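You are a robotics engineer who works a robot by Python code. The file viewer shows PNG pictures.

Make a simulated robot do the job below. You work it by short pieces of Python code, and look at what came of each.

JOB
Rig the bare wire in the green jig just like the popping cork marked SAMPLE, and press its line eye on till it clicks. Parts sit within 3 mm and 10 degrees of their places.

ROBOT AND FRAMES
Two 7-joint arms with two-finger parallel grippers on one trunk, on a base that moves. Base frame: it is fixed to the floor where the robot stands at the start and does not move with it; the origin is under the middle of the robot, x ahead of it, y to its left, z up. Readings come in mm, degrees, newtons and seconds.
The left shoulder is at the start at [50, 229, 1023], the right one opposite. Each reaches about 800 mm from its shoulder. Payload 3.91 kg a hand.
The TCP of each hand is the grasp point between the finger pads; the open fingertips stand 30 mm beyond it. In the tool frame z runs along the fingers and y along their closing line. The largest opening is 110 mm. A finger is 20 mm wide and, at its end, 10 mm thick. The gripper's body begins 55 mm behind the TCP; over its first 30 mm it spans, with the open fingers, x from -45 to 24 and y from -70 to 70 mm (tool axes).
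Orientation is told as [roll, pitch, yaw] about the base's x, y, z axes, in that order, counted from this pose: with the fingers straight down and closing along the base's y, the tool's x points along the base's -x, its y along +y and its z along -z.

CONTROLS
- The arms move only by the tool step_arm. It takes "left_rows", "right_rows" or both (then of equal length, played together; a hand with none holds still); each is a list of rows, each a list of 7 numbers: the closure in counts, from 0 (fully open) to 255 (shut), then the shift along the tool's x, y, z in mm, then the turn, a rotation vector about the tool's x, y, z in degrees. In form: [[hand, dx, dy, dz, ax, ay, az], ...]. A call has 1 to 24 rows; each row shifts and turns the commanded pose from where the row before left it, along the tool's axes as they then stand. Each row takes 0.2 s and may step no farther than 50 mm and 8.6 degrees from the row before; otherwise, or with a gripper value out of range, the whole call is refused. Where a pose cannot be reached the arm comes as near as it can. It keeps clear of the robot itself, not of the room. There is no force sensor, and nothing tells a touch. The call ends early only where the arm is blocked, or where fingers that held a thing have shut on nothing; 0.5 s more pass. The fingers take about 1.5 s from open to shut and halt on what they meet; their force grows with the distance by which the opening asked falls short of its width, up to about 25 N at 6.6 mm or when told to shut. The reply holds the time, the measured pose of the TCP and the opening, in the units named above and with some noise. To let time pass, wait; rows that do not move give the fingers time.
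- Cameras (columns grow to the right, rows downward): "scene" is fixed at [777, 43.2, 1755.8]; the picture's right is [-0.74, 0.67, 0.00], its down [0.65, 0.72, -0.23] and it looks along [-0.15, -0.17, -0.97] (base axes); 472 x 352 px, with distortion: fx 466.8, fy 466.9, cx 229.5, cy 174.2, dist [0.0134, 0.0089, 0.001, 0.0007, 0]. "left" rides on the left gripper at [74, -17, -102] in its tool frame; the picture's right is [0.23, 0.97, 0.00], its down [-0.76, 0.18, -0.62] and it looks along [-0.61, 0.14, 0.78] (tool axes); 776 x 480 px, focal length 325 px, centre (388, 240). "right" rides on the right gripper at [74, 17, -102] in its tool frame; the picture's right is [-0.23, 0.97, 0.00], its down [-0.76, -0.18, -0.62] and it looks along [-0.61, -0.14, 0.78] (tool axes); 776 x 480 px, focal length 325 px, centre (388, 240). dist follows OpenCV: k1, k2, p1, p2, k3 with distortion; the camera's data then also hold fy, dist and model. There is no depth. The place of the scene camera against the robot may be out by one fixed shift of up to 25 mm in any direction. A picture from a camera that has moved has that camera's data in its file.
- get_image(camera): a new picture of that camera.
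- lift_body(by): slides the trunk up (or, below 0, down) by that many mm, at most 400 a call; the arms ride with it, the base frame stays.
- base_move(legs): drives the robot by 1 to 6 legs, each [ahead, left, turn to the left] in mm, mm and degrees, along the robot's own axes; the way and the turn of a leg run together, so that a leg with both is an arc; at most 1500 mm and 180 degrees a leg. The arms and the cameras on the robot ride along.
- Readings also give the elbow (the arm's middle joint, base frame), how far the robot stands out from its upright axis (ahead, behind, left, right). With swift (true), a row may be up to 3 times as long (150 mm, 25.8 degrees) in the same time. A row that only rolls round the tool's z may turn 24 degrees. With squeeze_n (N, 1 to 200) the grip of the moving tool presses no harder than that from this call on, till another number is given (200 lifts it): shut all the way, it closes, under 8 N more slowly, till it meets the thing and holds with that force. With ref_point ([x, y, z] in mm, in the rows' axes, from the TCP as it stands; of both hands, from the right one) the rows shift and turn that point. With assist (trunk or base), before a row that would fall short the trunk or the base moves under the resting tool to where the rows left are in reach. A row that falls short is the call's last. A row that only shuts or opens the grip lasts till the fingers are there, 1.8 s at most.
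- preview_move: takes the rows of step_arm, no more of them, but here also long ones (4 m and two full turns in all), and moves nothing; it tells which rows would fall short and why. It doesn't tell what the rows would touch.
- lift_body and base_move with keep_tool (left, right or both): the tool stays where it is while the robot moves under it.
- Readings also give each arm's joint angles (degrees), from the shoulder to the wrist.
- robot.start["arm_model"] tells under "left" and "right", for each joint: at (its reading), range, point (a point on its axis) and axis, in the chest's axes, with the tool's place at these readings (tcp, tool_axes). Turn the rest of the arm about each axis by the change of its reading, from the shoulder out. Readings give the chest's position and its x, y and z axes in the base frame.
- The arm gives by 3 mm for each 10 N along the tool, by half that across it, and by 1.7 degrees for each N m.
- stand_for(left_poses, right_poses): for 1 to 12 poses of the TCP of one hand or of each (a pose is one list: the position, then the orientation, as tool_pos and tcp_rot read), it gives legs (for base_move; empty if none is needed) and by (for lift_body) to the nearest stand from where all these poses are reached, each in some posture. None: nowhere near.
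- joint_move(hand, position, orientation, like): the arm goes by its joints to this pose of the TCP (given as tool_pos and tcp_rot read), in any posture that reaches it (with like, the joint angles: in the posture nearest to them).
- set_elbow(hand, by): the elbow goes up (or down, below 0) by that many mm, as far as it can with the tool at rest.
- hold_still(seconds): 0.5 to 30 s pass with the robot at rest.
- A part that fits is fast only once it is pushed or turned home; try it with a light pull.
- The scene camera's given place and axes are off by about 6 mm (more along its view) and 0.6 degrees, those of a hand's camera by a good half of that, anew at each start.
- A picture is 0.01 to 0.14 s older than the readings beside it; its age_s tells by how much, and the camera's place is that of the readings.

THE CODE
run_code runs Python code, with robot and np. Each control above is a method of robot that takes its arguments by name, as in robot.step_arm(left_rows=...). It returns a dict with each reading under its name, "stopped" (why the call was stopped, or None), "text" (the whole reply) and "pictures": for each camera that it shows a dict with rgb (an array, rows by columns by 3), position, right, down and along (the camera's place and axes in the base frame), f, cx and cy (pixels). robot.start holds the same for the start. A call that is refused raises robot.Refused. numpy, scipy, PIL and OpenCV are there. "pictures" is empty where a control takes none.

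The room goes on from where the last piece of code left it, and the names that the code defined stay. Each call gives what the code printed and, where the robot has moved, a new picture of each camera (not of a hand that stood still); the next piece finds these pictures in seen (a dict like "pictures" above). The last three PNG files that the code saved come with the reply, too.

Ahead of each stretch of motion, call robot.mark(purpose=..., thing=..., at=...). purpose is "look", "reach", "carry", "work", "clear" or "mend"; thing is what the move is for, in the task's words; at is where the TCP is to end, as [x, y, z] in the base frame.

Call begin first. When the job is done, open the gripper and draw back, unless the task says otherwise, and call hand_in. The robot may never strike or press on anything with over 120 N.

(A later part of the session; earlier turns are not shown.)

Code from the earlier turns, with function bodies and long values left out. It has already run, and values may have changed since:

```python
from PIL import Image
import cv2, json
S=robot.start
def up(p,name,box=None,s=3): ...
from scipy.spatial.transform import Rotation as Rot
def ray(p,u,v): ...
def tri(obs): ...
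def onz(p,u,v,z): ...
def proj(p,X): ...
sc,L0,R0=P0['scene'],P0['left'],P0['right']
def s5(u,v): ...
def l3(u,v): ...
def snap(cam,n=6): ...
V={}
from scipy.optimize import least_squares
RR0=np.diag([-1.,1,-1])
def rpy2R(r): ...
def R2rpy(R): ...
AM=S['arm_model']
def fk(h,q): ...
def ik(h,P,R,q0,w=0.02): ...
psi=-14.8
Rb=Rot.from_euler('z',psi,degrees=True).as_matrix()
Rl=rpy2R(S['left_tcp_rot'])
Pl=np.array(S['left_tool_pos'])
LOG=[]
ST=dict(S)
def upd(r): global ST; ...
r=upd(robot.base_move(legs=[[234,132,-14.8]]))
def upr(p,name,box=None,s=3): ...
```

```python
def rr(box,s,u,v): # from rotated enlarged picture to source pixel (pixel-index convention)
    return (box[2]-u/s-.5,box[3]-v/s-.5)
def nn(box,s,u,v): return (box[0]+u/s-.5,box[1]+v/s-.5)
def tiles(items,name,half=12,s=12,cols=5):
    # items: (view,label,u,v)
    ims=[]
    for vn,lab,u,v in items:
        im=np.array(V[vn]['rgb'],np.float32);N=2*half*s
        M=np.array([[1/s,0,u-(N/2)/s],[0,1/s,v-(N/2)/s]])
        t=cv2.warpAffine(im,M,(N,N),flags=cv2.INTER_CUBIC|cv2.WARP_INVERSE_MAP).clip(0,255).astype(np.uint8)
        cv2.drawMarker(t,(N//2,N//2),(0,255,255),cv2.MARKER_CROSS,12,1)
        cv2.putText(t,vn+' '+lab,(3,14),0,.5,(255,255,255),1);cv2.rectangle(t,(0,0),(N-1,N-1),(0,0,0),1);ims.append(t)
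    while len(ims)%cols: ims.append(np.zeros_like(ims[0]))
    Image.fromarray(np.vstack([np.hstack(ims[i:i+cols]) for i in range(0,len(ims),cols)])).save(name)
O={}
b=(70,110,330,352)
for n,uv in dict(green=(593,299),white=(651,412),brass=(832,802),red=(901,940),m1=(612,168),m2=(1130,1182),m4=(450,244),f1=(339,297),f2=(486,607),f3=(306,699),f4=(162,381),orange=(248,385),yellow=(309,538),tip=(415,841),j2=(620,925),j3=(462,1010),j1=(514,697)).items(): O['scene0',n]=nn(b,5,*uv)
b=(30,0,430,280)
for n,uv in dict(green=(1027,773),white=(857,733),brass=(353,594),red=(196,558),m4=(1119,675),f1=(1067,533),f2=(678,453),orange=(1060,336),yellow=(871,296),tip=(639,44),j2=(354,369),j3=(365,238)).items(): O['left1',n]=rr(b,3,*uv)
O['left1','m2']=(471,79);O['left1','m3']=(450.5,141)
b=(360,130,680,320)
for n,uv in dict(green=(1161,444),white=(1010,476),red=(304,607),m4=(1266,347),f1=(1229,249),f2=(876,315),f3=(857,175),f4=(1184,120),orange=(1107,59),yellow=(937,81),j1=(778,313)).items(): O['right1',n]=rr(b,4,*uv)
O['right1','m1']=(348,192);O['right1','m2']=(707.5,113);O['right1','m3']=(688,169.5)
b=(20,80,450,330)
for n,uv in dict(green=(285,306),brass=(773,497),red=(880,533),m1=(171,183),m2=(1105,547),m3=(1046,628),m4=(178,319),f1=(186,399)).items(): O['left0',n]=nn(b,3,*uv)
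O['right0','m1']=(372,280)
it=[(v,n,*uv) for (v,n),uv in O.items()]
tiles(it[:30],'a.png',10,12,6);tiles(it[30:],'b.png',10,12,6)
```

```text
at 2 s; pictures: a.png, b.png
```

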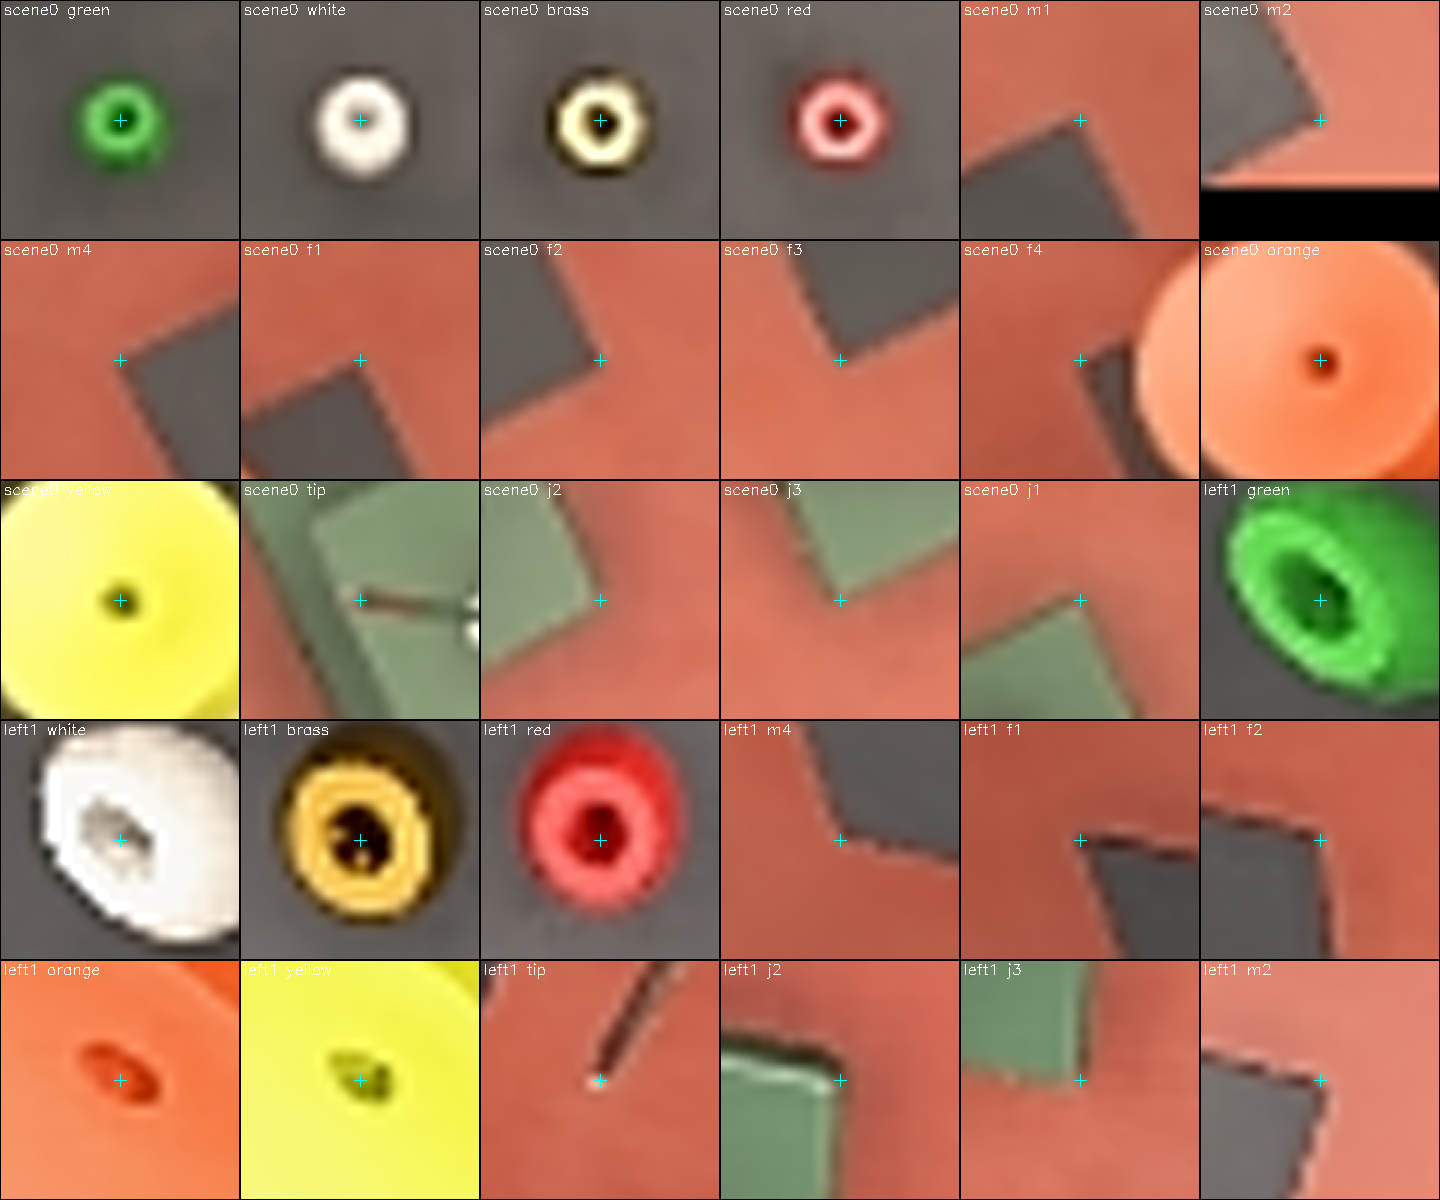

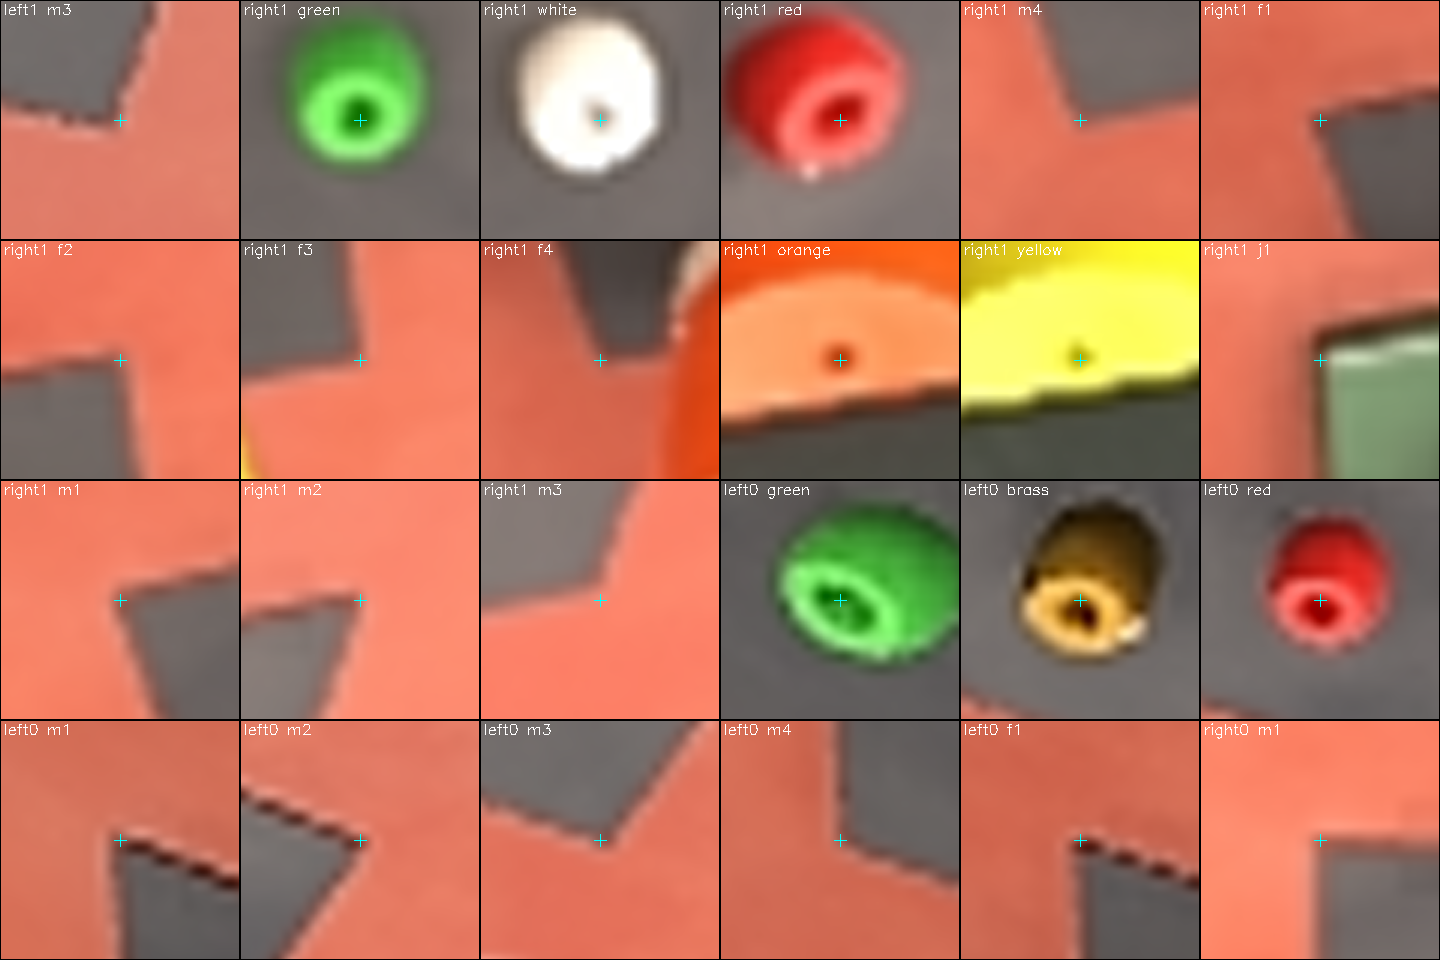

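```python
def nudge(v,n,du,dv,s=12): O[v,n]=(O[v,n][0]+du/s,O[v,n][1]+dv/s)
for v,n,du,dv in [('scene0','green',2,0),('scene0','white',2,-1),('scene0','brass',1,2),('scene0','red',1,2),('scene0','m1',-1,-5),('scene0','m2',3,0),('scene0','m4',-2,-1),('scene0','f2',4,7),('scene0','f3',3,8),('scene0','f4',-2,3),('scene0','orange',2,3),('scene0','yellow',1,2),
 ('left1','green',-7,-3),('left1','white',-3,-1),('left1','red',-2,-5),('left1','m4',-2,-5),('left1','f1',1,-1),('left1','f2',3,-6),('left1','orange',0,-6),('left1','yellow',2,-3),('left1','tip',-3,1),('left1','m2',6,4),('left1','m3',-8,10),
 ('right1','green',-1,-5),('right1','white',-2,-3),('right1','red',-1,-5),('right1','m4',-3,3),('right1','f1',-7,-4),('right1','f2',4,-4),('right1','f3',4,0),('right1','f4',-2,2),('right1','orange',-1,-2),('right1','yellow',-1,-3),('right1','m1',-7,-6),('right1','m2',2,-5),('right1','m3',0,-8),
 ('left0','green',3,6),('left0','brass',-2,14),('left0','red',1,10),('left0','m1',-6,-2),('left0','m2',3,5),('left0','m3',3,10),('left0','m4',-2,2),('left0','f1',-3,5),('right0','m1',-3,-3)]: nudge(v,n,du,dv)
for k in list(O):
    if k[1][0]=='j': del O[k]
def camR(p):
    M=np.array([p['right'],p['down'],p['along']]).T;u,_,vt=np.linalg.svd(M);return u@vt
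CAL={c:np.zeros(6) for c in('scene','left','right')};PT={};DV={}
def cpose(vn,cal=None,dv=None):
    p=V[vn];c=CAL[p['cam']] if cal is None else cal
    if 'R' not in p: p['R']=camR(p)
    d=DV.get(vn,np.zeros(6)) if dv is None else dv
    return p['position']+p['R']@(c[:3]+d[:3]),p['R']@cv2.Rodrigues(np.radians(c[3:]+d[3:]))[0]
def prj(vn,X,pose=None):
    p=V[vn];o,R=pose or cpose(vn);q=(np.array(X,float)-o)@R;x=q[...,0]/q[...,2];y=q[...,1]/q[...,2]
    if 'dist' in p:
        k1,k2,p1,p2,_=p['dist'];r2=x*x+y*y;g=1+k1*r2+k2*r2*r2
        x,y=x*g+2*p1*x*y+p2*(r2+2*x*x),y*g+p1*(r2+2*y*y)+2*p2*x*y
    return np.stack([p['cx']-.5+p['f']*x,p['cy']-.5+p['f']*y],-1)
def cp(vn):
    p=dict(V[vn]);o,R=cpose(vn);p.update(position=o,right=R[:,0],down=R[:,1],along=R[:,2],cx=p['cx']-.5,cy=p['cy']-.5);return p
def BA(sp=0.3,sr=0.05,show=True):
    names=sorted({n for v,n in O if sum(1 for a,b in O if b==n)>1})
    for n in names:
        if n not in PT: PT[n]=tri([(cp(v),*uv) for (v,m),uv in O.items() if m==n])[0]
    views=sorted({v for v,n in O});hv=[v for v in views if V[v]['cam']!='scene'];cs=list(CAL)
    x0=np.r_[np.concatenate([CAL[c] for c in cs]),np.concatenate([DV.get(v,np.zeros(6)) for v in hv]),np.concatenate([PT[n] for n in names])]
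    ob={v:([names.index(n) for (a,n) in O if a==v and n in names],np.array([O[a,n] for (a,n) in O if a==v and n in names])) for v in views}
    mats=[i for i,n in enumerate(names) if n in('m1','m2','m3','m4','f1','f2','f3','f4')]
    def un(x):return x[:18].reshape(3,6),x[18:18+6*len(hv)].reshape(-1,6),x[18+6*len(hv):].reshape(-1,3)
    def f(x):
        C,D,X=un(x);out=[]
        for v in views:
            i,uv=ob[v]
            if len(i): out.append(((prj(v,X[i],cpose(v,C[cs.index(V[v]['cam'])],D[hv.index(v)] if v in hv else np.zeros(6)))-uv)/.3).ravel())
        out+= [(C/np.array([[15]*3+[.6]*3,[3]*3+[.35]*3,[3]*3+[.35]*3])).ravel(),(D/np.array([sp]*3+[sr]*3)).ravel(),(X[mats,2]-X[mats,2].mean())/.15]
        return np.concatenate(out)
    s=least_squares(f,x0,loss='soft_l1',f_scale=2);C,D,X=un(s.x)
    sd=un(np.sqrt(np.diag(np.linalg.inv(s.jac.T@s.jac))))
    for i,c in enumerate(cs):CAL[c]=C[i]
    for i,v in enumerate(hv):DV[v]=D[i]
    for i,n in enumerate(names):PT[n]=X[i]
    if show:
        print('cost',round(2*s.cost,1),'dof',len(s.fun)-len(x0))
        for i,c in enumerate(cs):print(c,C[i].round(2).tolist(),sd[0][i].round(2).tolist())
        for v in views:
            i,uv=ob[v];e=np.linalg.norm(prj(v,X[i])-uv,axis=1);print(v,DV.get(v,np.zeros(1)).round(2).tolist(),'max',names[i[e.argmax()]],e.max().round(2))
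        for i,n in enumerate(names):print(n,X[i],sd[2][i])
BA()
```

```text
cost 22.2 dof 59
scene [1.55, -7.02, 0.14, 0.43, -0.42, 0.03] [6.14, 3.49, 3.45, 0.2, 0.37, 0.18]
left [1.16, 0.16, 1.89, -0.09, -0.11, 0.19] [2.54, 2.3, 2.31, 0.15, 0.16, 0.15]
right [-3.12, -0.78, -2.4, 0.07, -0.27, 0.06] [2.3, 2.19, 2.22, 0.18, 0.19, 0.16]
left0 [-0.03, -0.05, -0.05, 0.02, -0.02, -0.01] max m3 0.34
left1 [0.04, 0.05, 0.07, -0.02, 0.02, 0.02] max f2 0.49
right0 [-0.0, 0.14, -0.02, -0.04, -0.0, -0.0] max m1 0.27
right1 [-0.02, -0.15, -0.0, 0.04, -0.0, 0.0] max f2 0.39
scene0 [0.0] max f3 0.28
brass [744.5  19.4 838.2] [2.3 2.5 2.9]
f1 [ 758.6 -269.6  821.5] [2.  2.1 2.9]
f2 [ 795.9 -129.2  821.5] [2.2 2.2 2.9]
f3 [ 872.8 -150.   821.5] [2.4 2.3 2.9]
f4 [ 835.5 -290.8  821.5] [2.2 2.2 2.9]
green [ 681.4 -195.2  835.3] [2.  2.1 2.8]
m1 [ 637.2 -237.3  821.5] [1.9 2.  2.9]
m2 [753.4 197.6 821.5] [2.6 3.  2.9]
m3 [826.1 178.5 821.6] [2.8 3.  2.9]
m4 [ 709.5 -257.   821.6] [1.9 2.1 2.9]
orange [ 806.8 -240.5  897.3] [2.1 2.1 2.8]
red [759.5  75.1 834.9] [2.4 2.6 2.8]
tip [ 854.1  -55.5 1010.8] [2.5 2.4 2.8]
white [ 694.8 -143.6  836.4] [2.  2.1 2.9]
yellow [ 825.9 -180.   897.3] [2.2 2.2 2.8]
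at 2 s; pictures: none, as the robot has not moved
```

```python
CMD={h:(np.array(ST[h+'_tool_pos'],float),rpy2R(ST[h+'_tcp_rot'])) for h in('left','right')}
GR={'left':0,'right':0}
def cnt(w):return int(round(255*(1-w/110)))
def mkrows(h,via,R1=None,g=None,n=None,vmax=42,rspan=(0,1),blend=25):
    P0,R0_=CMD[h];R1=R0_ if R1 is None else R1
    W=[P0]+[np.array(v,float) for v in via];pts=[W[0]]
    for i in range(1,len(W)-1):
        a,b,c=W[i-1:i+2];la,lc=np.linalg.norm(a-b),np.linalg.norm(c-b)
        bl=blend[i-1] if hasattr(blend,'__len__') else blend
        p=b+(a-b)*min(bl/la,.5);q=b+(c-b)*min(bl/lc,.5)
        pts+=[(1-t)**2*p+2*t*(1-t)*b+t*t*q for t in np.linspace(0,1,12)]
    pts=np.array(pts+[W[-1]]);s=np.r_[0,np.cumsum(np.linalg.norm(np.diff(pts,axis=0),axis=1)+1e-9)]
    rv=Rot.from_matrix(R1@R0_.T).as_rotvec();ang=np.degrees(np.linalg.norm(rv))
    if n is None:n=int(min(24,max(2,np.ceil(1.5*s[-1]/vmax),np.ceil(1.5*ang/8/(rspan[1]-rspan[0])))))
    rows=[];P,R=P0,R0_;g=GR[h] if g is None else g
    for k in range(1,n+1):
        t=k/n;u=3*t*t-2*t**3
        Pn=np.array([np.interp(u*s[-1],s,pts[:,j]) for j in range(3)])
        Rn=Rot.from_rotvec(rv*np.clip((u-rspan[0])/(rspan[1]-rspan[0]),0,1)).as_matrix()@R0_
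        rows.append([g]+[float(x) for x in np.r_[R.T@(Pn-P),np.degrees(Rot.from_matrix(R.T@Rn).as_rotvec())]]);P,R=Pn,Rn
    return rows,(P,R),g
RD=[]
def play(plans,**kw):
    r=upd(robot.step_arm(**{h+'_rows':p[0] for h,p in plans.items()},**kw))
    for h,p in plans.items():
        CMD[h]=p[1];GR[h]=p[2]
        print(h,'t',r['t'],'stopped',r['stopped'],'cmd',p[1][0],R2rpy(p[1][1]),'got',r[h+'_tool_pos'],r[h+'_tcp_rot'],'w',r[h+'_width'],'q',r[h+'_joint angles'],'chest',r.get('chest position'))
    if r['stopped']:print(r['text'])
    return r
def go(h,via,R1=None,g=None,sq=None,**kw):
    return play({h:mkrows(h,via,R1,g,**kw)},**({'squeeze_n':sq} if sq else {}))
K=[1]
def shots(*cams,n=5):
    K[0]+=1
    for c in cams:
        p=V[c+str(K[0])]=snap(c,n)
        if c!='scene':p['tcp']=np.array(ST[c+'_tool_pos']);p['rot']=rpy2R(ST[c+'_tcp_rot']);p['w']=ST[c+'_width'];p['cmd']=CMD[c]
    print('views',K[0])
for i,s_ in((0,S),(1,ST)):
    for c in('left','right'):
        p=V[c+str(i)];p['tcp']=np.array(s_[c+'_tool_pos']);p['rot']=rpy2R(s_[c+'_tcp_rot']);p['w']=s_[c+'_width']
RL=rpy2R([0,-45,-40]);GP=np.array([3,0,23.])
T=np.array([715,48,1025])-RL@GP
pl=mkrows('left',[T],RL,cnt(40))
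pv=robot.preview_move(left_rows=pl[0]);print(pv['text'])
robot.mark(purpose='reach',thing='brass weight',at=(np.array([744.5,19.4,832])-RL@GP).tolist())
r=play({'left':pl});print(r['pictures'].keys())
shots('left','right','scene')
upr(V['left2'],'a.png',(200,60,640,340),3)
```

```text
every row is in reach
left t 4.5 stopped None cmd [ 704.2   57.1 1043.4] [  0. -45. -40.] got [705.4, 56.6, 1040.5] [0.0, -45.0, -40.3] w 39.8 q [118.2, 42.8, -89.1, 122.1, -99.9, 71.1, -119.5] chest [251.8, 100.3, 1022.3]
dict_keys([])
views 2
at 5 s; pictures: scene, left, a.png
```

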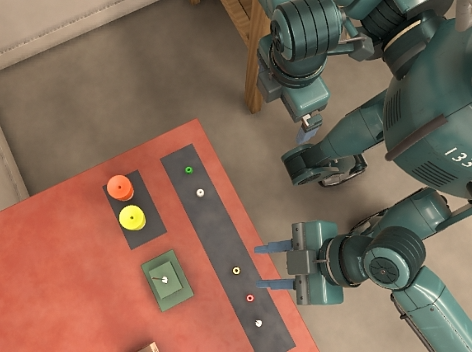

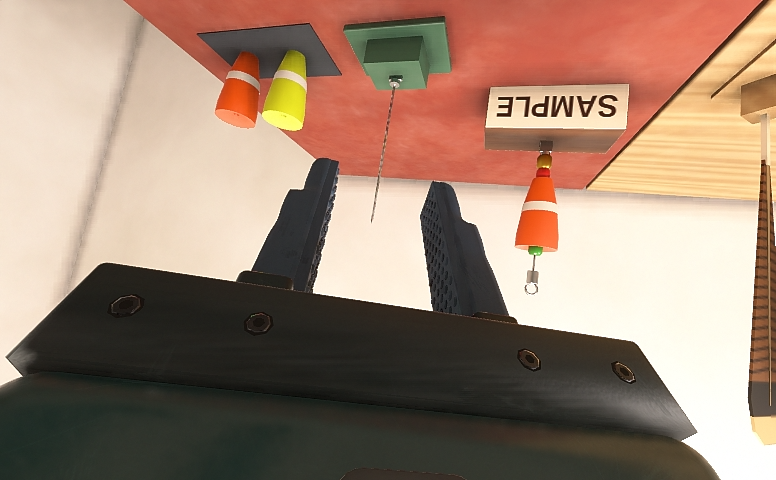

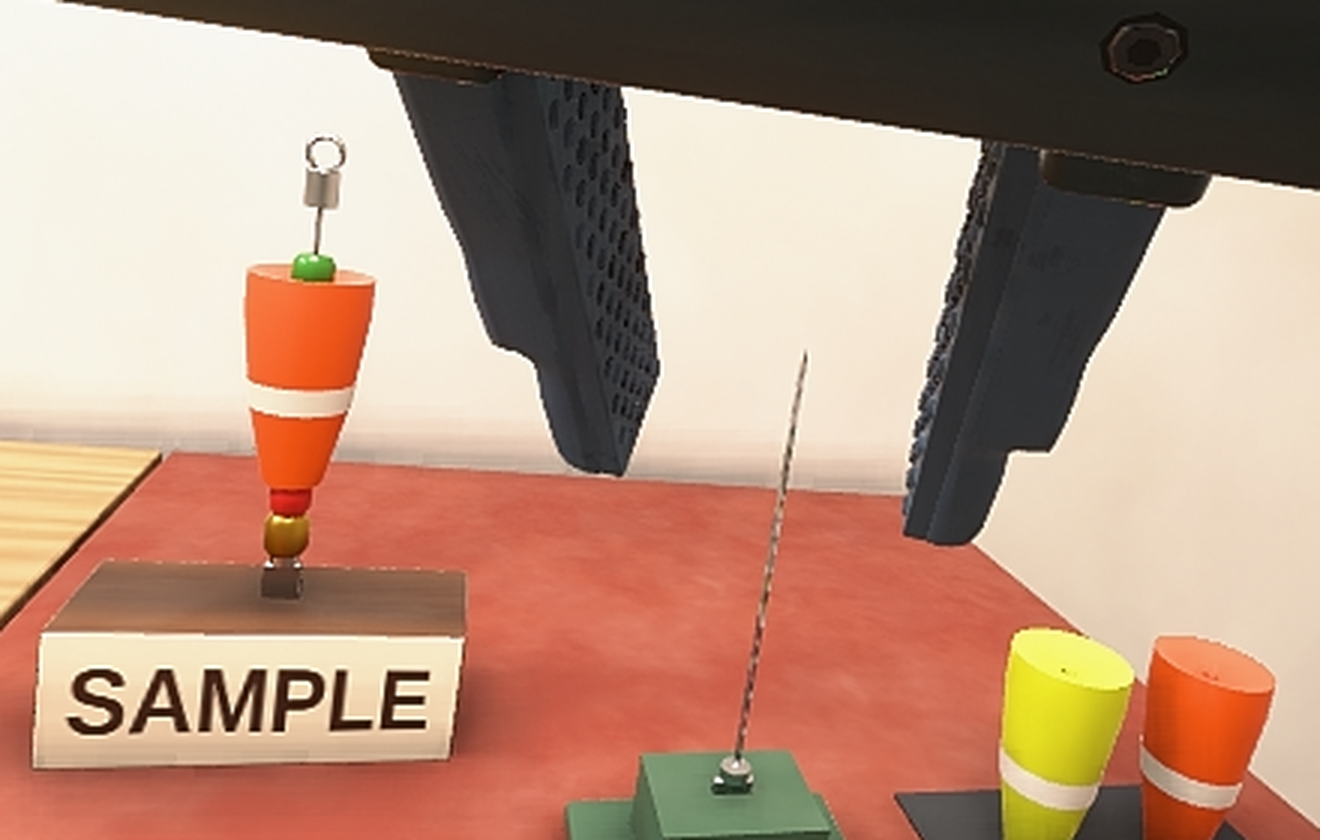

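```python
upr(V['left2'],'a.png',(490,130,590,305),7)
def cand(vn,names):
    it=[]
    for n in names:
        uv=prj(vn,PT[n]);O[vn,n]=tuple(uv);it.append((vn,n,*uv))
    return it
tiles(cand('left2',['f1','f2','f3','tip'])+[('left2','fa',338,161),('left2','fb',432,181),('left2','fc',419.5,216),('left1','eye',404,109),('right1','eye',644,164),('scene0','eye',258,323)],'b.png',12,12,5)
def toolfromcam(p):
    s=-1 if p['cam']=='left' else 1
    return
for v in('left0','left1','left2','right0','right1','right2'):
    p=V[v];R=p['rot'];print(v,(R.T@(p['position']-p['tcp'])).round(2).tolist(),p['position'],p['tcp'])
```

```text
left0 [74.78, -16.4, -101.27] [ 392.5  112.2 1226. ] [ 467.1  128.6 1124.6]
left1 [72.58, -16.35, -100.13] [ 659.7  104.6 1225.3] [ 734.2  101.3 1125.3]
left2 [72.73, -17.18, -102.85] [ 599.6  123.8 1061.8] [ 705.4   56.6 1040.5]
right0 [74.95, 15.31, -101.07] [ 252.7 -112.9 1216.3] [ 327.6 -128.3 1115.2]
right1 [74.85, 16.41, -101.0] [ 466.6  -75.4 1217.9] [ 534.4 -111.1 1116.9]
right2 [74.85, 16.41, -101.0] [ 467.   -75.3 1217.9] [ 534.8 -111.  1116.9]
at 5 s; pictures: a.png, b.png
```

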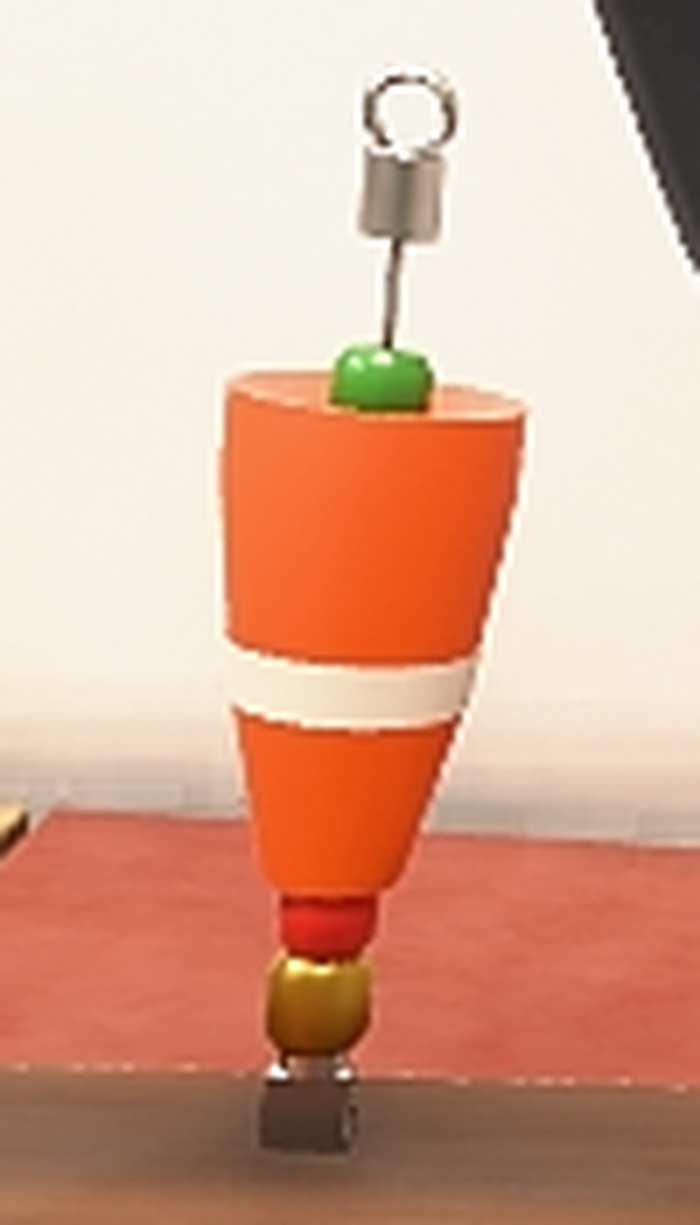

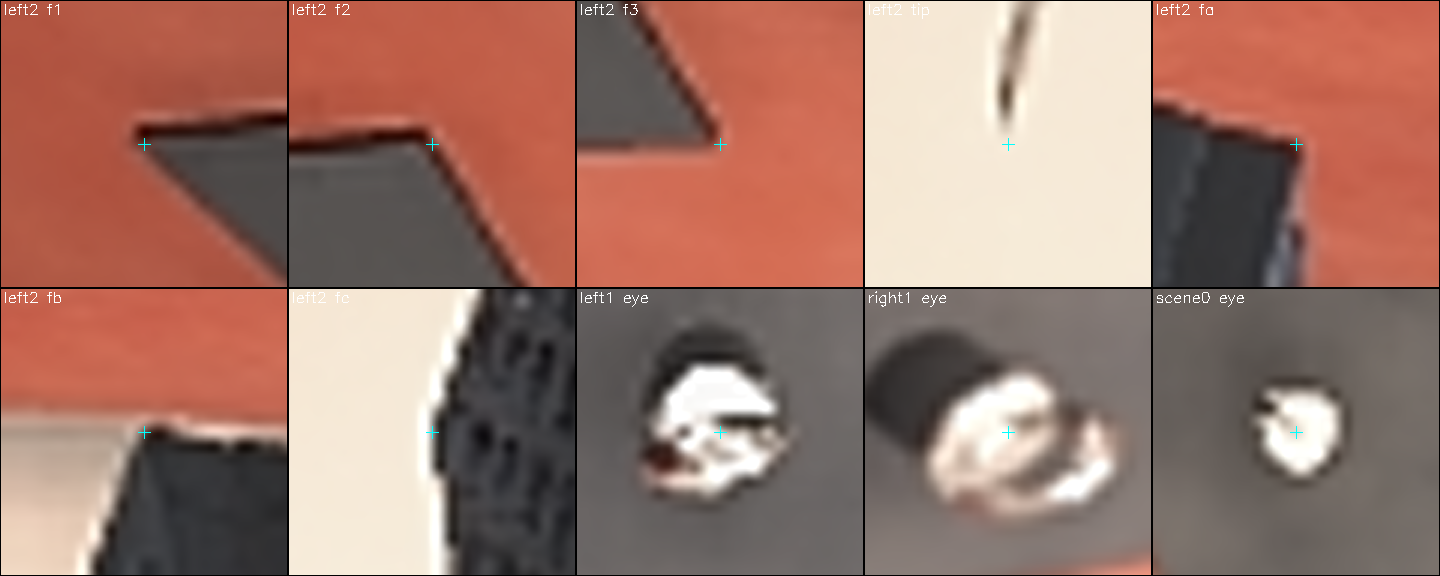

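```python
for n,du,dv in [('f1',-9,-7),('f2',-4,-10),('f3',4,3),('tip',-4,-16)]:nudge('left2',n,du,dv)
BA()
def mount(h):
    s=1 if h=='left' else -1
    al=np.array([-.6065,s*.1412,.7824]);al/=np.linalg.norm(al);ri=np.array([s*.1412,.6065,0]);ri/=np.linalg.norm(ri)
    return np.array([74.1,-s*17.,-101.7]),np.array([ri,np.cross(al,ri),al]).T
def tool(vn):
    p=V[vn];t,M=mount(p['cam']);o,Rc=cpose(vn,np.zeros(6));R=Rc@M.T;return o-R@t,R
for v in('left0','left1','left2','right0','right1'):
    P,R=tool(v);print(v,P,R2rpy(R).round(2).tolist(),V[v]['tcp'])
FO=[('left0',10,-1,252.85,142.85),('left0',10,1,506.15,195.65),('left0',-10,-1,254.5,183.7),('left0',-10,1,488.15,229.),('left2',10,-1,338.5,161.3),('left2',10,1,432,180.4),('left2',-10,1,419.4,216.5)]
for v,x,s,u,w in FO:
    P,R=tool(v);o,d=ray(cp(v),u,w);o=R.T@(o-P);d=R.T@d
    print(v,x,s,'res',prj(v,P+R@[x,s*V[v]['w']/2,30])-[u,w],'at z30',o+d*(30-o[2])/d[2])
```

```text
cost 27.5 dof 67
scene [-2.24, -6.55, -0.58, 0.43, -0.15, -0.06] [3.97, 3.06, 3.3, 0.18, 0.26, 0.17]
left [2.11, -0.25, 2.15, -0.05, -0.08, 0.16] [2.09, 1.91, 1.11, 0.14, 0.13, 0.12]
right [-3.21, -1.97, -2.25, 0.04, -0.19, 0.05] [2.0, 1.65, 1.53, 0.17, 0.18, 0.14]
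left0 [-0.03, -0.04, -0.08, 0.02, -0.02, -0.01] max m3 0.33
left1 [0.04, 0.02, 0.08, -0.02, 0.02, 0.02] max f2 0.46
left2 [0.02, 0.01, 0.02, 0.0, 0.0, -0.0] max f3 0.35
right0 [-0.01, 0.15, -0.02, -0.04, -0.0, -0.0] max m1 0.27
right1 [-0.02, -0.17, -0.0, 0.04, -0.0, 0.0] max f2 0.45
scene0 [0.0] max f3 0.4
brass [744.3  20.3 837.2] [1.4 2.  1.7]
f1 [ 758.4 -268.8  820.7] [1.2 1.8 1.5]
f2 [ 795.7 -128.3  820.7] [1.4 1.8 1.4]
f3 [ 873.3 -149.   820.7] [1.7 1.9 1.5]
f4 [ 835.4 -289.9  820.7] [1.5 1.9 1.5]
green [ 681.2 -194.5  834.4] [1.1 1.7 1.5]
m1 [ 637.  -236.6  820.7] [1.1 1.7 1.5]
m2 [753.  198.7 820.7] [1.7 2.4 1.5]
m3 [825.7 179.7 820.7] [1.8 2.4 1.5]
m4 [ 709.4 -256.3  820.7] [1.2 1.7 1.5]
orange [ 806.9 -239.9  896.3] [1.3 1.7 1.5]
red [759.3  76.1 834. ] [1.5 2.1 1.6]
tip [ 855.   -55.5 1008.8] [1.4 1.9 1.7]
white [ 694.6 -142.9  835.4] [1.2 1.7 1.6]
yellow [ 826.  -179.4  896.3] [1.4 1.8 1.6]
left0 [ 466.4  129.2 1124.2] [-0.01, 0.08, 0.05] [ 467.1  128.6 1124.6]
left1 [ 735.7  101.5 1123.6] [-0.05, -0.02, -15.23] [ 734.2  101.3 1125.3]
left2 [ 705.5   56.6 1042.2] [0.09, -44.96, -40.27] [ 705.4   56.6 1040.5]
right0 [ 327.  -130.1 1114.8] [0.07, -0.09, -0.2] [ 327.6 -128.3 1115.2]
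right1 [ 533.4 -111.3 1116.1] [0.09, 0.01, -15.46] [ 534.4 -111.1 1116.9]
left0 10 -1 res [5.1 0.8] at z30 [  9.9 -57.   30. ]
left0 10 1 res [-2.3 -0.5] at z30 [10.  56.1 30. ]
left0 -10 -1 res [4.3 1.7] at z30 [ -9.5 -56.9  30. ]
left0 -10 1 res [-2.   0.1] at z30 [-9.7 56.  30. ]
left2 10 -1 res [3.8 0. ] at z30 [  9.6 -21.5  30. ]
left2 10 1 res [-0.9 -0.5] at z30 [ 9.9 20.4 30. ]
left2 -10 1 res [-1.  -0.4] at z30 [-10.1  20.4  30. ]
at 5 s; pictures: none, as the robot has not moved
```

```python
GP=np.array([5.5,0,25.5])
hL=Rot.from_euler('z',-40,degrees=True).apply([1,0,0])
G=np.array([744.3,20.3,829+28])-8*hL
r=go('left',[G-RL@GP])
shots('left','right','scene')
tiles(cand('left3',['brass','f1','f2','f3','m4','white'])+[('right1','fa',275,203.5),('right1','fb',524,151),('right1','fc',292,236),('right1','fd',521,192)],'b.png',12,12,5)
```

```text
left t 6.3 stopped None cmd [727.3  34.5 878.9] [  0. -45. -40.] got [727.8, 34.2, 876.5] [0.0, -44.9, -40.1] w 39.8 q [100.2, 39.3, -103.5, 123.5, -130.7, 60.5, -106.3] chest [251.7, 100.2, 1022.7]
views 3
at 6 s; pictures: scene, left, b.png
```

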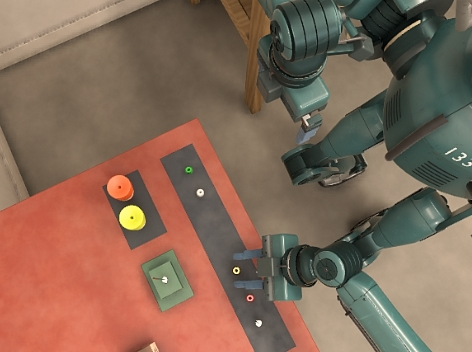

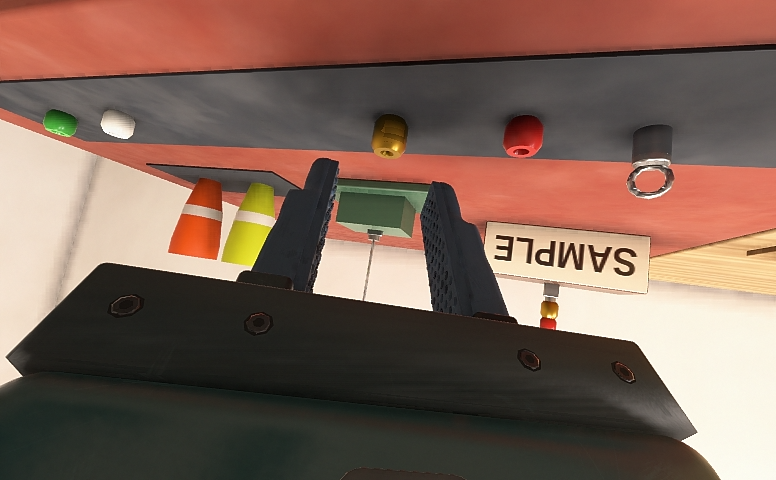

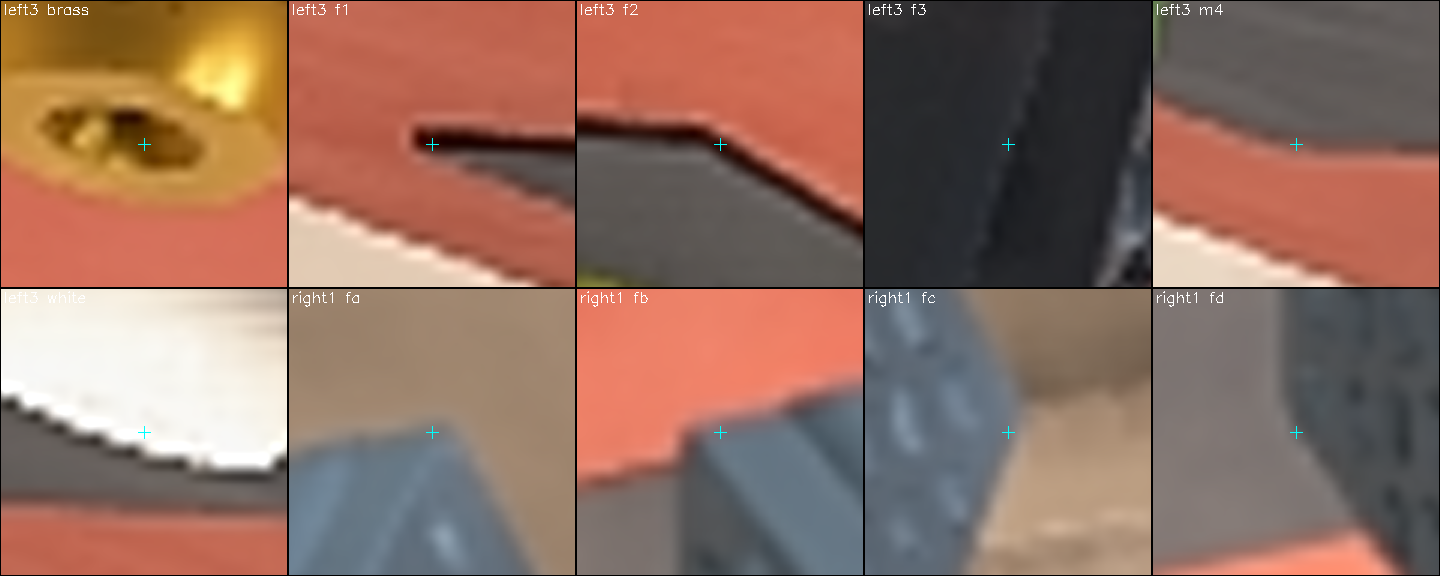

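```python
for n in('f3','white'):del O['left3',n]
for n,du,dv in [('brass',-22,-5),('f1',-20,0),('f2',-14,-6),('m4',-12,4)]:nudge('left3',n,du,dv)
FO+=[('right1',10,-1,275+20/12,203.5-8/12),('right1',10,1,524-38/12,151-2/12),('right1',-10,-1,292+19/12,236-26/12),('right1',-10,1,521-16/12,192-30/12)]
new={('left3','red'):(522,151.5),('left3','s1'):(486,222),('left3','s2'):(650,236),('left3','s3'):(646.5,293),('left2','s1'):(490.5,88),('left2','s2'):(628,84.5),('left2','s3'):(625.5,129),('left2','s4'):(486,128),
('left1','s1'):(334.5,224.3),('left1','s2'):(421,238.8),('left1','s3'):(424,260),('left1','s4'):(330,244),
('left3','b1'):(336,222),('left3','b2'):(401,229),('left3','b3'):(411,237),('left2','b1'):(363.5,61.5),('left2','b2'):(420,60),('left2','b3'):(426,87),('left2','b4'):(378,89),
('left1','b2'):(289.5,171),('left1','b3'):(287.5,200),('scene0','b1'):(169.7,260.7),('scene0','b2'):(181.7,287.6),('scene0','b3'):(160.7,299),('scene0','b4'):(148.4,271),
('right1','b1'):(504,256),('right1','b2'):(543.5,249.5),('right1','b3'):(542,269.5),('right1','b4'):(505.7,275.7),('left2','wb'):(394.5,84),('left3','wb'):(374.3,238)}
O.update(new)
tiles([(v,n,*uv) for (v,n),uv in new.items()],'a.png',10,12,6)
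```

```text
at 6 s; pictures: a.png
```

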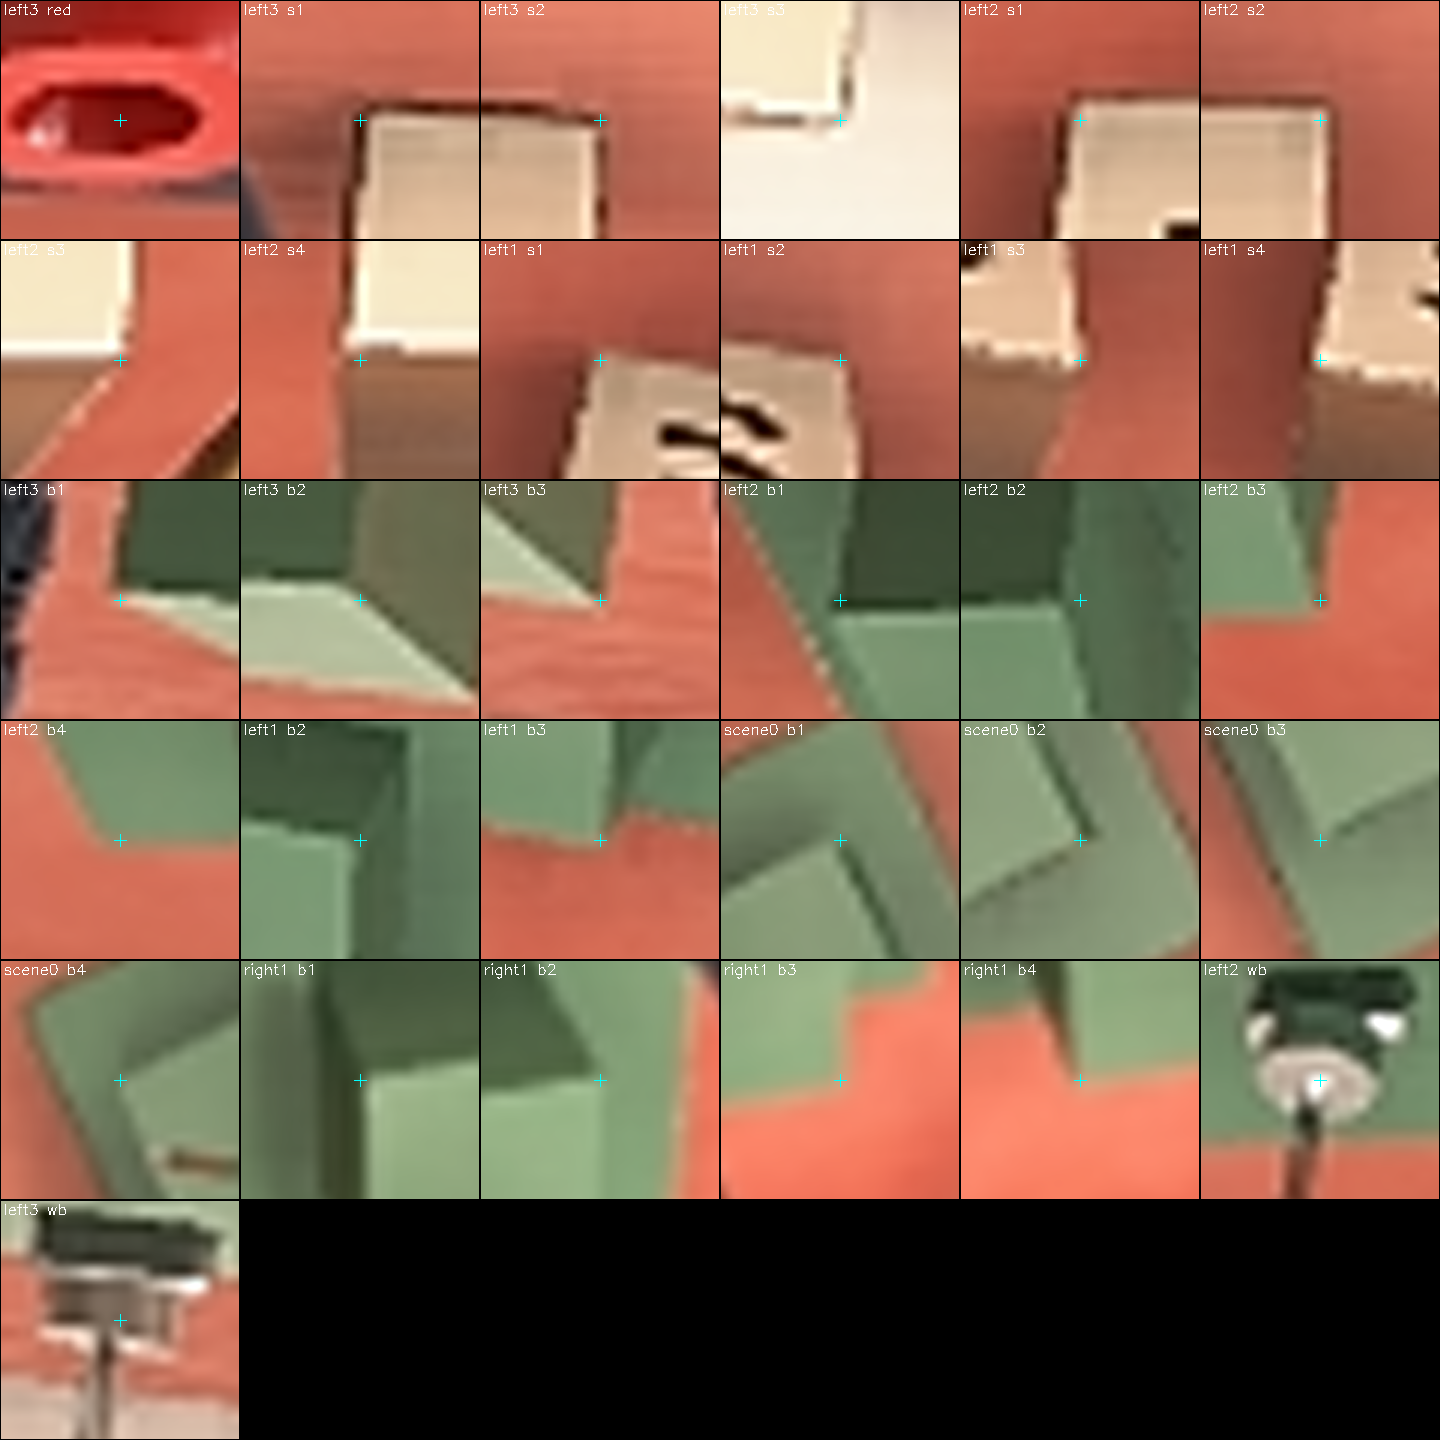

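```python
for k,d in zip(new,[(-15,-1),(4,-12),(-2,3),(5,4),(-6,-20),(9,-12),(4,-4),(-17,-9),(-5,-8),(4,0),(1,9),(-6,8),(-5,-13),(-10,-11),(0,8),(-5,14),(-18,5),(0,16),(-20,4),(-4,3),(-5,10),(-3,-1),(0,-2),(0,-1),(-1,-4),(5,-1),(0,-2),(0,11),(0,0),(-3,2),(-14,18)]):nudge(*k,*d)
FP=np.array([1.,30,10])
def BA(sp=0.3,sr=0.05,show=True,only=None):
    global FP
    names=sorted({n for v,n in O if sum(1 for a,b in O if b==n)>1})
    for n in names:
        if n not in PT: PT[n]=tri([(cp(v),*uv) for (v,m),uv in O.items() if m==n])[0]
    views=sorted({v for v,n in O});hv=[v for v in views if V[v]['cam']!='scene'];cs=list(CAL)
    x0=np.r_[np.concatenate([CAL[c] for c in cs]),np.concatenate([DV.get(v,np.zeros(6)) for v in hv]),np.concatenate([PT[n] for n in names]),FP]
    ob={v:([names.index(n) for (a,n) in O if a==v and n in names],np.array([O[a,n] for (a,n) in O if a==v and n in names])) for v in views}
    mats=[i for i,n in enumerate(names) if n in('m1','m2','m3','m4','f1','f2','f3','f4')]
    MT={h:mount(h) for h in('left','right')}
    def un(x):return x[:18].reshape(3,6),x[18:18+6*len(hv)].reshape(-1,6),x[18+6*len(hv):-3].reshape(-1,3),x[-3:]
    def f(x):
        C,D,X,F=un(x);out=[]
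        for v in views:
            i,uv=ob[v]
            if len(i): out.append(((prj(v,X[i],cpose(v,C[cs.index(V[v]['cam'])],D[hv.index(v)] if v in hv else np.zeros(6)))-uv)/.3).ravel())
        for v,xx,s,u,w in FO:
            c=C[cs.index(V[v]['cam'])];t,M=MT[V[v]['cam']]
            out.append((prj(v,[np.sign(xx)*F[2],s*(V[v]['w']/2+F[0]),F[1]],(t+M@c[:3],M@cv2.Rodrigues(np.radians(c[3:]))[0]))-[u,w])/.6)
        out+= [(F-[1,30,10])/[1,.5,.5],(C/np.array([[15]*3+[.6]*3,[3]*3+[.35]*3,[3]*3+[.35]*3])).ravel(),(D/np.array([sp]*3+[sr]*3)).ravel(),(X[mats,2]-X[mats,2].mean())/.15]
        return np.concatenate(out)
    s=least_squares(f,x0,loss='soft_l1',f_scale=2);C,D,X,FP=un(s.x)
    sd=un(np.sqrt(np.diag(np.linalg.inv(s.jac.T@s.jac))))
    for i,c in enumerate(cs):CAL[c]=C[i]
    for i,v in enumerate(hv):DV[v]=D[i]
    for i,n in enumerate(names):PT[n]=X[i]
    if show:
        print('cost',round(2*s.cost,1),'dof',len(s.fun)-len(x0),'FP',FP.round(2).tolist())
        for i,c in enumerate(cs):print(c,C[i].round(2).tolist(),sd[0][i].round(2).tolist())
        for v in views:
            i,uv=ob[v]
            if len(i):e=np.linalg.norm(prj(v,X[i])-uv,axis=1);print(v,DV.get(v,np.zeros(1)).round(2).tolist(),'max',names[i[e.argmax()]],e.max().round(2))
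        for i,n in enumerate(names):
            if only is None or n in only:print(n,X[i],sd[2][i])
BA()
for v in('left2','left3'):
    P,R=tool(v);print(v,P,R2rpy(R).round(2).tolist(),V[v]['tcp'],V[v]['cmd'][0])
```

```text
cost 68.1 dof 132 FP [1.09, 29.82, 9.74]
scene [-3.13, -5.6, -0.92, 0.48, -0.11, -0.01] [3.52, 2.46, 1.38, 0.15, 0.22, 0.11]
left [2.89, -0.2, 2.87, -0.08, -0.19, 0.16] [0.25, 0.4, 0.6, 0.08, 0.09, 0.06]
right [-3.59, -2.19, -2.09, -0.02, -0.17, 0.1] [0.31, 0.46, 0.6, 0.1, 0.09, 0.08]
left0 [-0.06, -0.02, -0.11, 0.01, -0.03, 0.0] max m3 0.34
left1 [-0.08, 0.06, -0.07, -0.02, -0.0, 0.02] max b3 0.51
left2 [-0.11, -0.18, -0.04, 0.03, -0.0, -0.06] max b3 0.35
left3 [0.23, 0.04, 0.07, -0.01, 0.03, 0.04] max f1 0.39
right0 [0.01, 0.14, -0.02, -0.04, 0.0, -0.0] max m1 0.26
right1 [0.06, -0.17, 0.01, 0.04, 0.0, -0.0] max f2 0.47
scene0 [0.0] max b4 0.54
b1 [828.2 -78.  853.3] [0.6 0.6 0.5]
b2 [843.  -24.  853.3] [0.6 0.5 0.5]
b3 [885.2 -35.6 853.4] [0.7 0.6 0.6]
b4 [869.5 -89.  854. ] [0.8 0.6 0.7]
brass [744.7  20.1 837.3] [0.6 0.4 0.5]
f1 [ 758.4 -269.1  820.9] [0.6 0.7 0.6]
f2 [ 795.8 -128.5  820.8] [0.6 0.6 0.6]
f3 [ 873.4 -149.3  820.9] [0.7 0.7 0.6]
f4 [ 835.6 -290.1  820.9] [0.8 0.8 0.6]
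green [ 681.5 -194.7  834.5] [0.5 0.6 0.8]
m1 [ 637.2 -236.6  820.9] [0.5 0.6 0.6]
m2 [753.5 198.5 820.9] [0.7 0.6 0.6]
m3 [826.2 179.4 820.9] [0.7 0.6 0.6]
m4 [ 709.7 -256.5  820.9] [0.5 0.6 0.6]
orange [ 807.1 -240.2  896.4] [0.6 0.7 0.8]
red [759.6  75.9 834.2] [0.6 0.4 0.5]
s1 [948.1  12.9 820.6] [1.  0.6 0.7]
s2 [983.7 146.7 820.5] [1.1 0.7 0.7]
s3 [984.4 147.1 870.6] [1.  0.7 0.6]
s4 [947.8  13.2 871.6] [1.3 0.7 1. ]
tip [ 855.5  -55.7 1008.5] [0.6 0.5 0.6]
wb [857.1 -57.1 862.1] [0.9 0.7 0.6]
white [ 694.9 -143.1  835.3] [0.5 0.6 0.9]
yellow [ 826.3 -179.7  896.3] [0.6 0.7 0.8]
left2 [ 705.4   56.5 1042. ] [0.01, -44.94, -40.22] [ 705.4   56.6 1040.5] [ 704.2   57.1 1043.4]
left3 [728.1  34.6 876.4] [0.02, -44.95, -40.21] [727.8  34.2 876.5] [727.3  34.5 878.9]
at 6 s; pictures: none, as the robot has not moved
```

```python
def now(h):
    V['_']=snap(h,1);return tool('_')
def err(h):
    P,R=now(h);return P-CMD[h][0]
e=err('left')
G=np.array([744.7,20.1,829.4])
T=G-RL@GP-e
r=go('left',[T+[0,0,12],T],n=4)
shots('left','right','scene')
P,R=tool('left4');print('G',P+R@GP,'corner',P+R@[10,0,30])
upr(V['left4'],'a.png',(290,120,470,260),6)
tiles(cand('left4',['brass','red','s2','b2','b1']),'b.png',12,12,5)
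up(V['scene4'],'c.png',(205,240,285,310),10)
```

```text
left t 7.5 stopped None cmd [733.3  29.3 853.9] [  0. -45. -40.] got [734.7, 28.5, 852.6] [0.0, -44.9, -40.1] w 39.8 q [96.8, 37.9, -104.8, 121.1, -134.9, 59.0, -105.3] chest [251.8, 100.2, 1022.7]
views 4
G [746.5  19.1 829.1] corner [746.4  19.1 822.7]
at 8 s; pictures: scene, left, a.png, b.png, c.png
```

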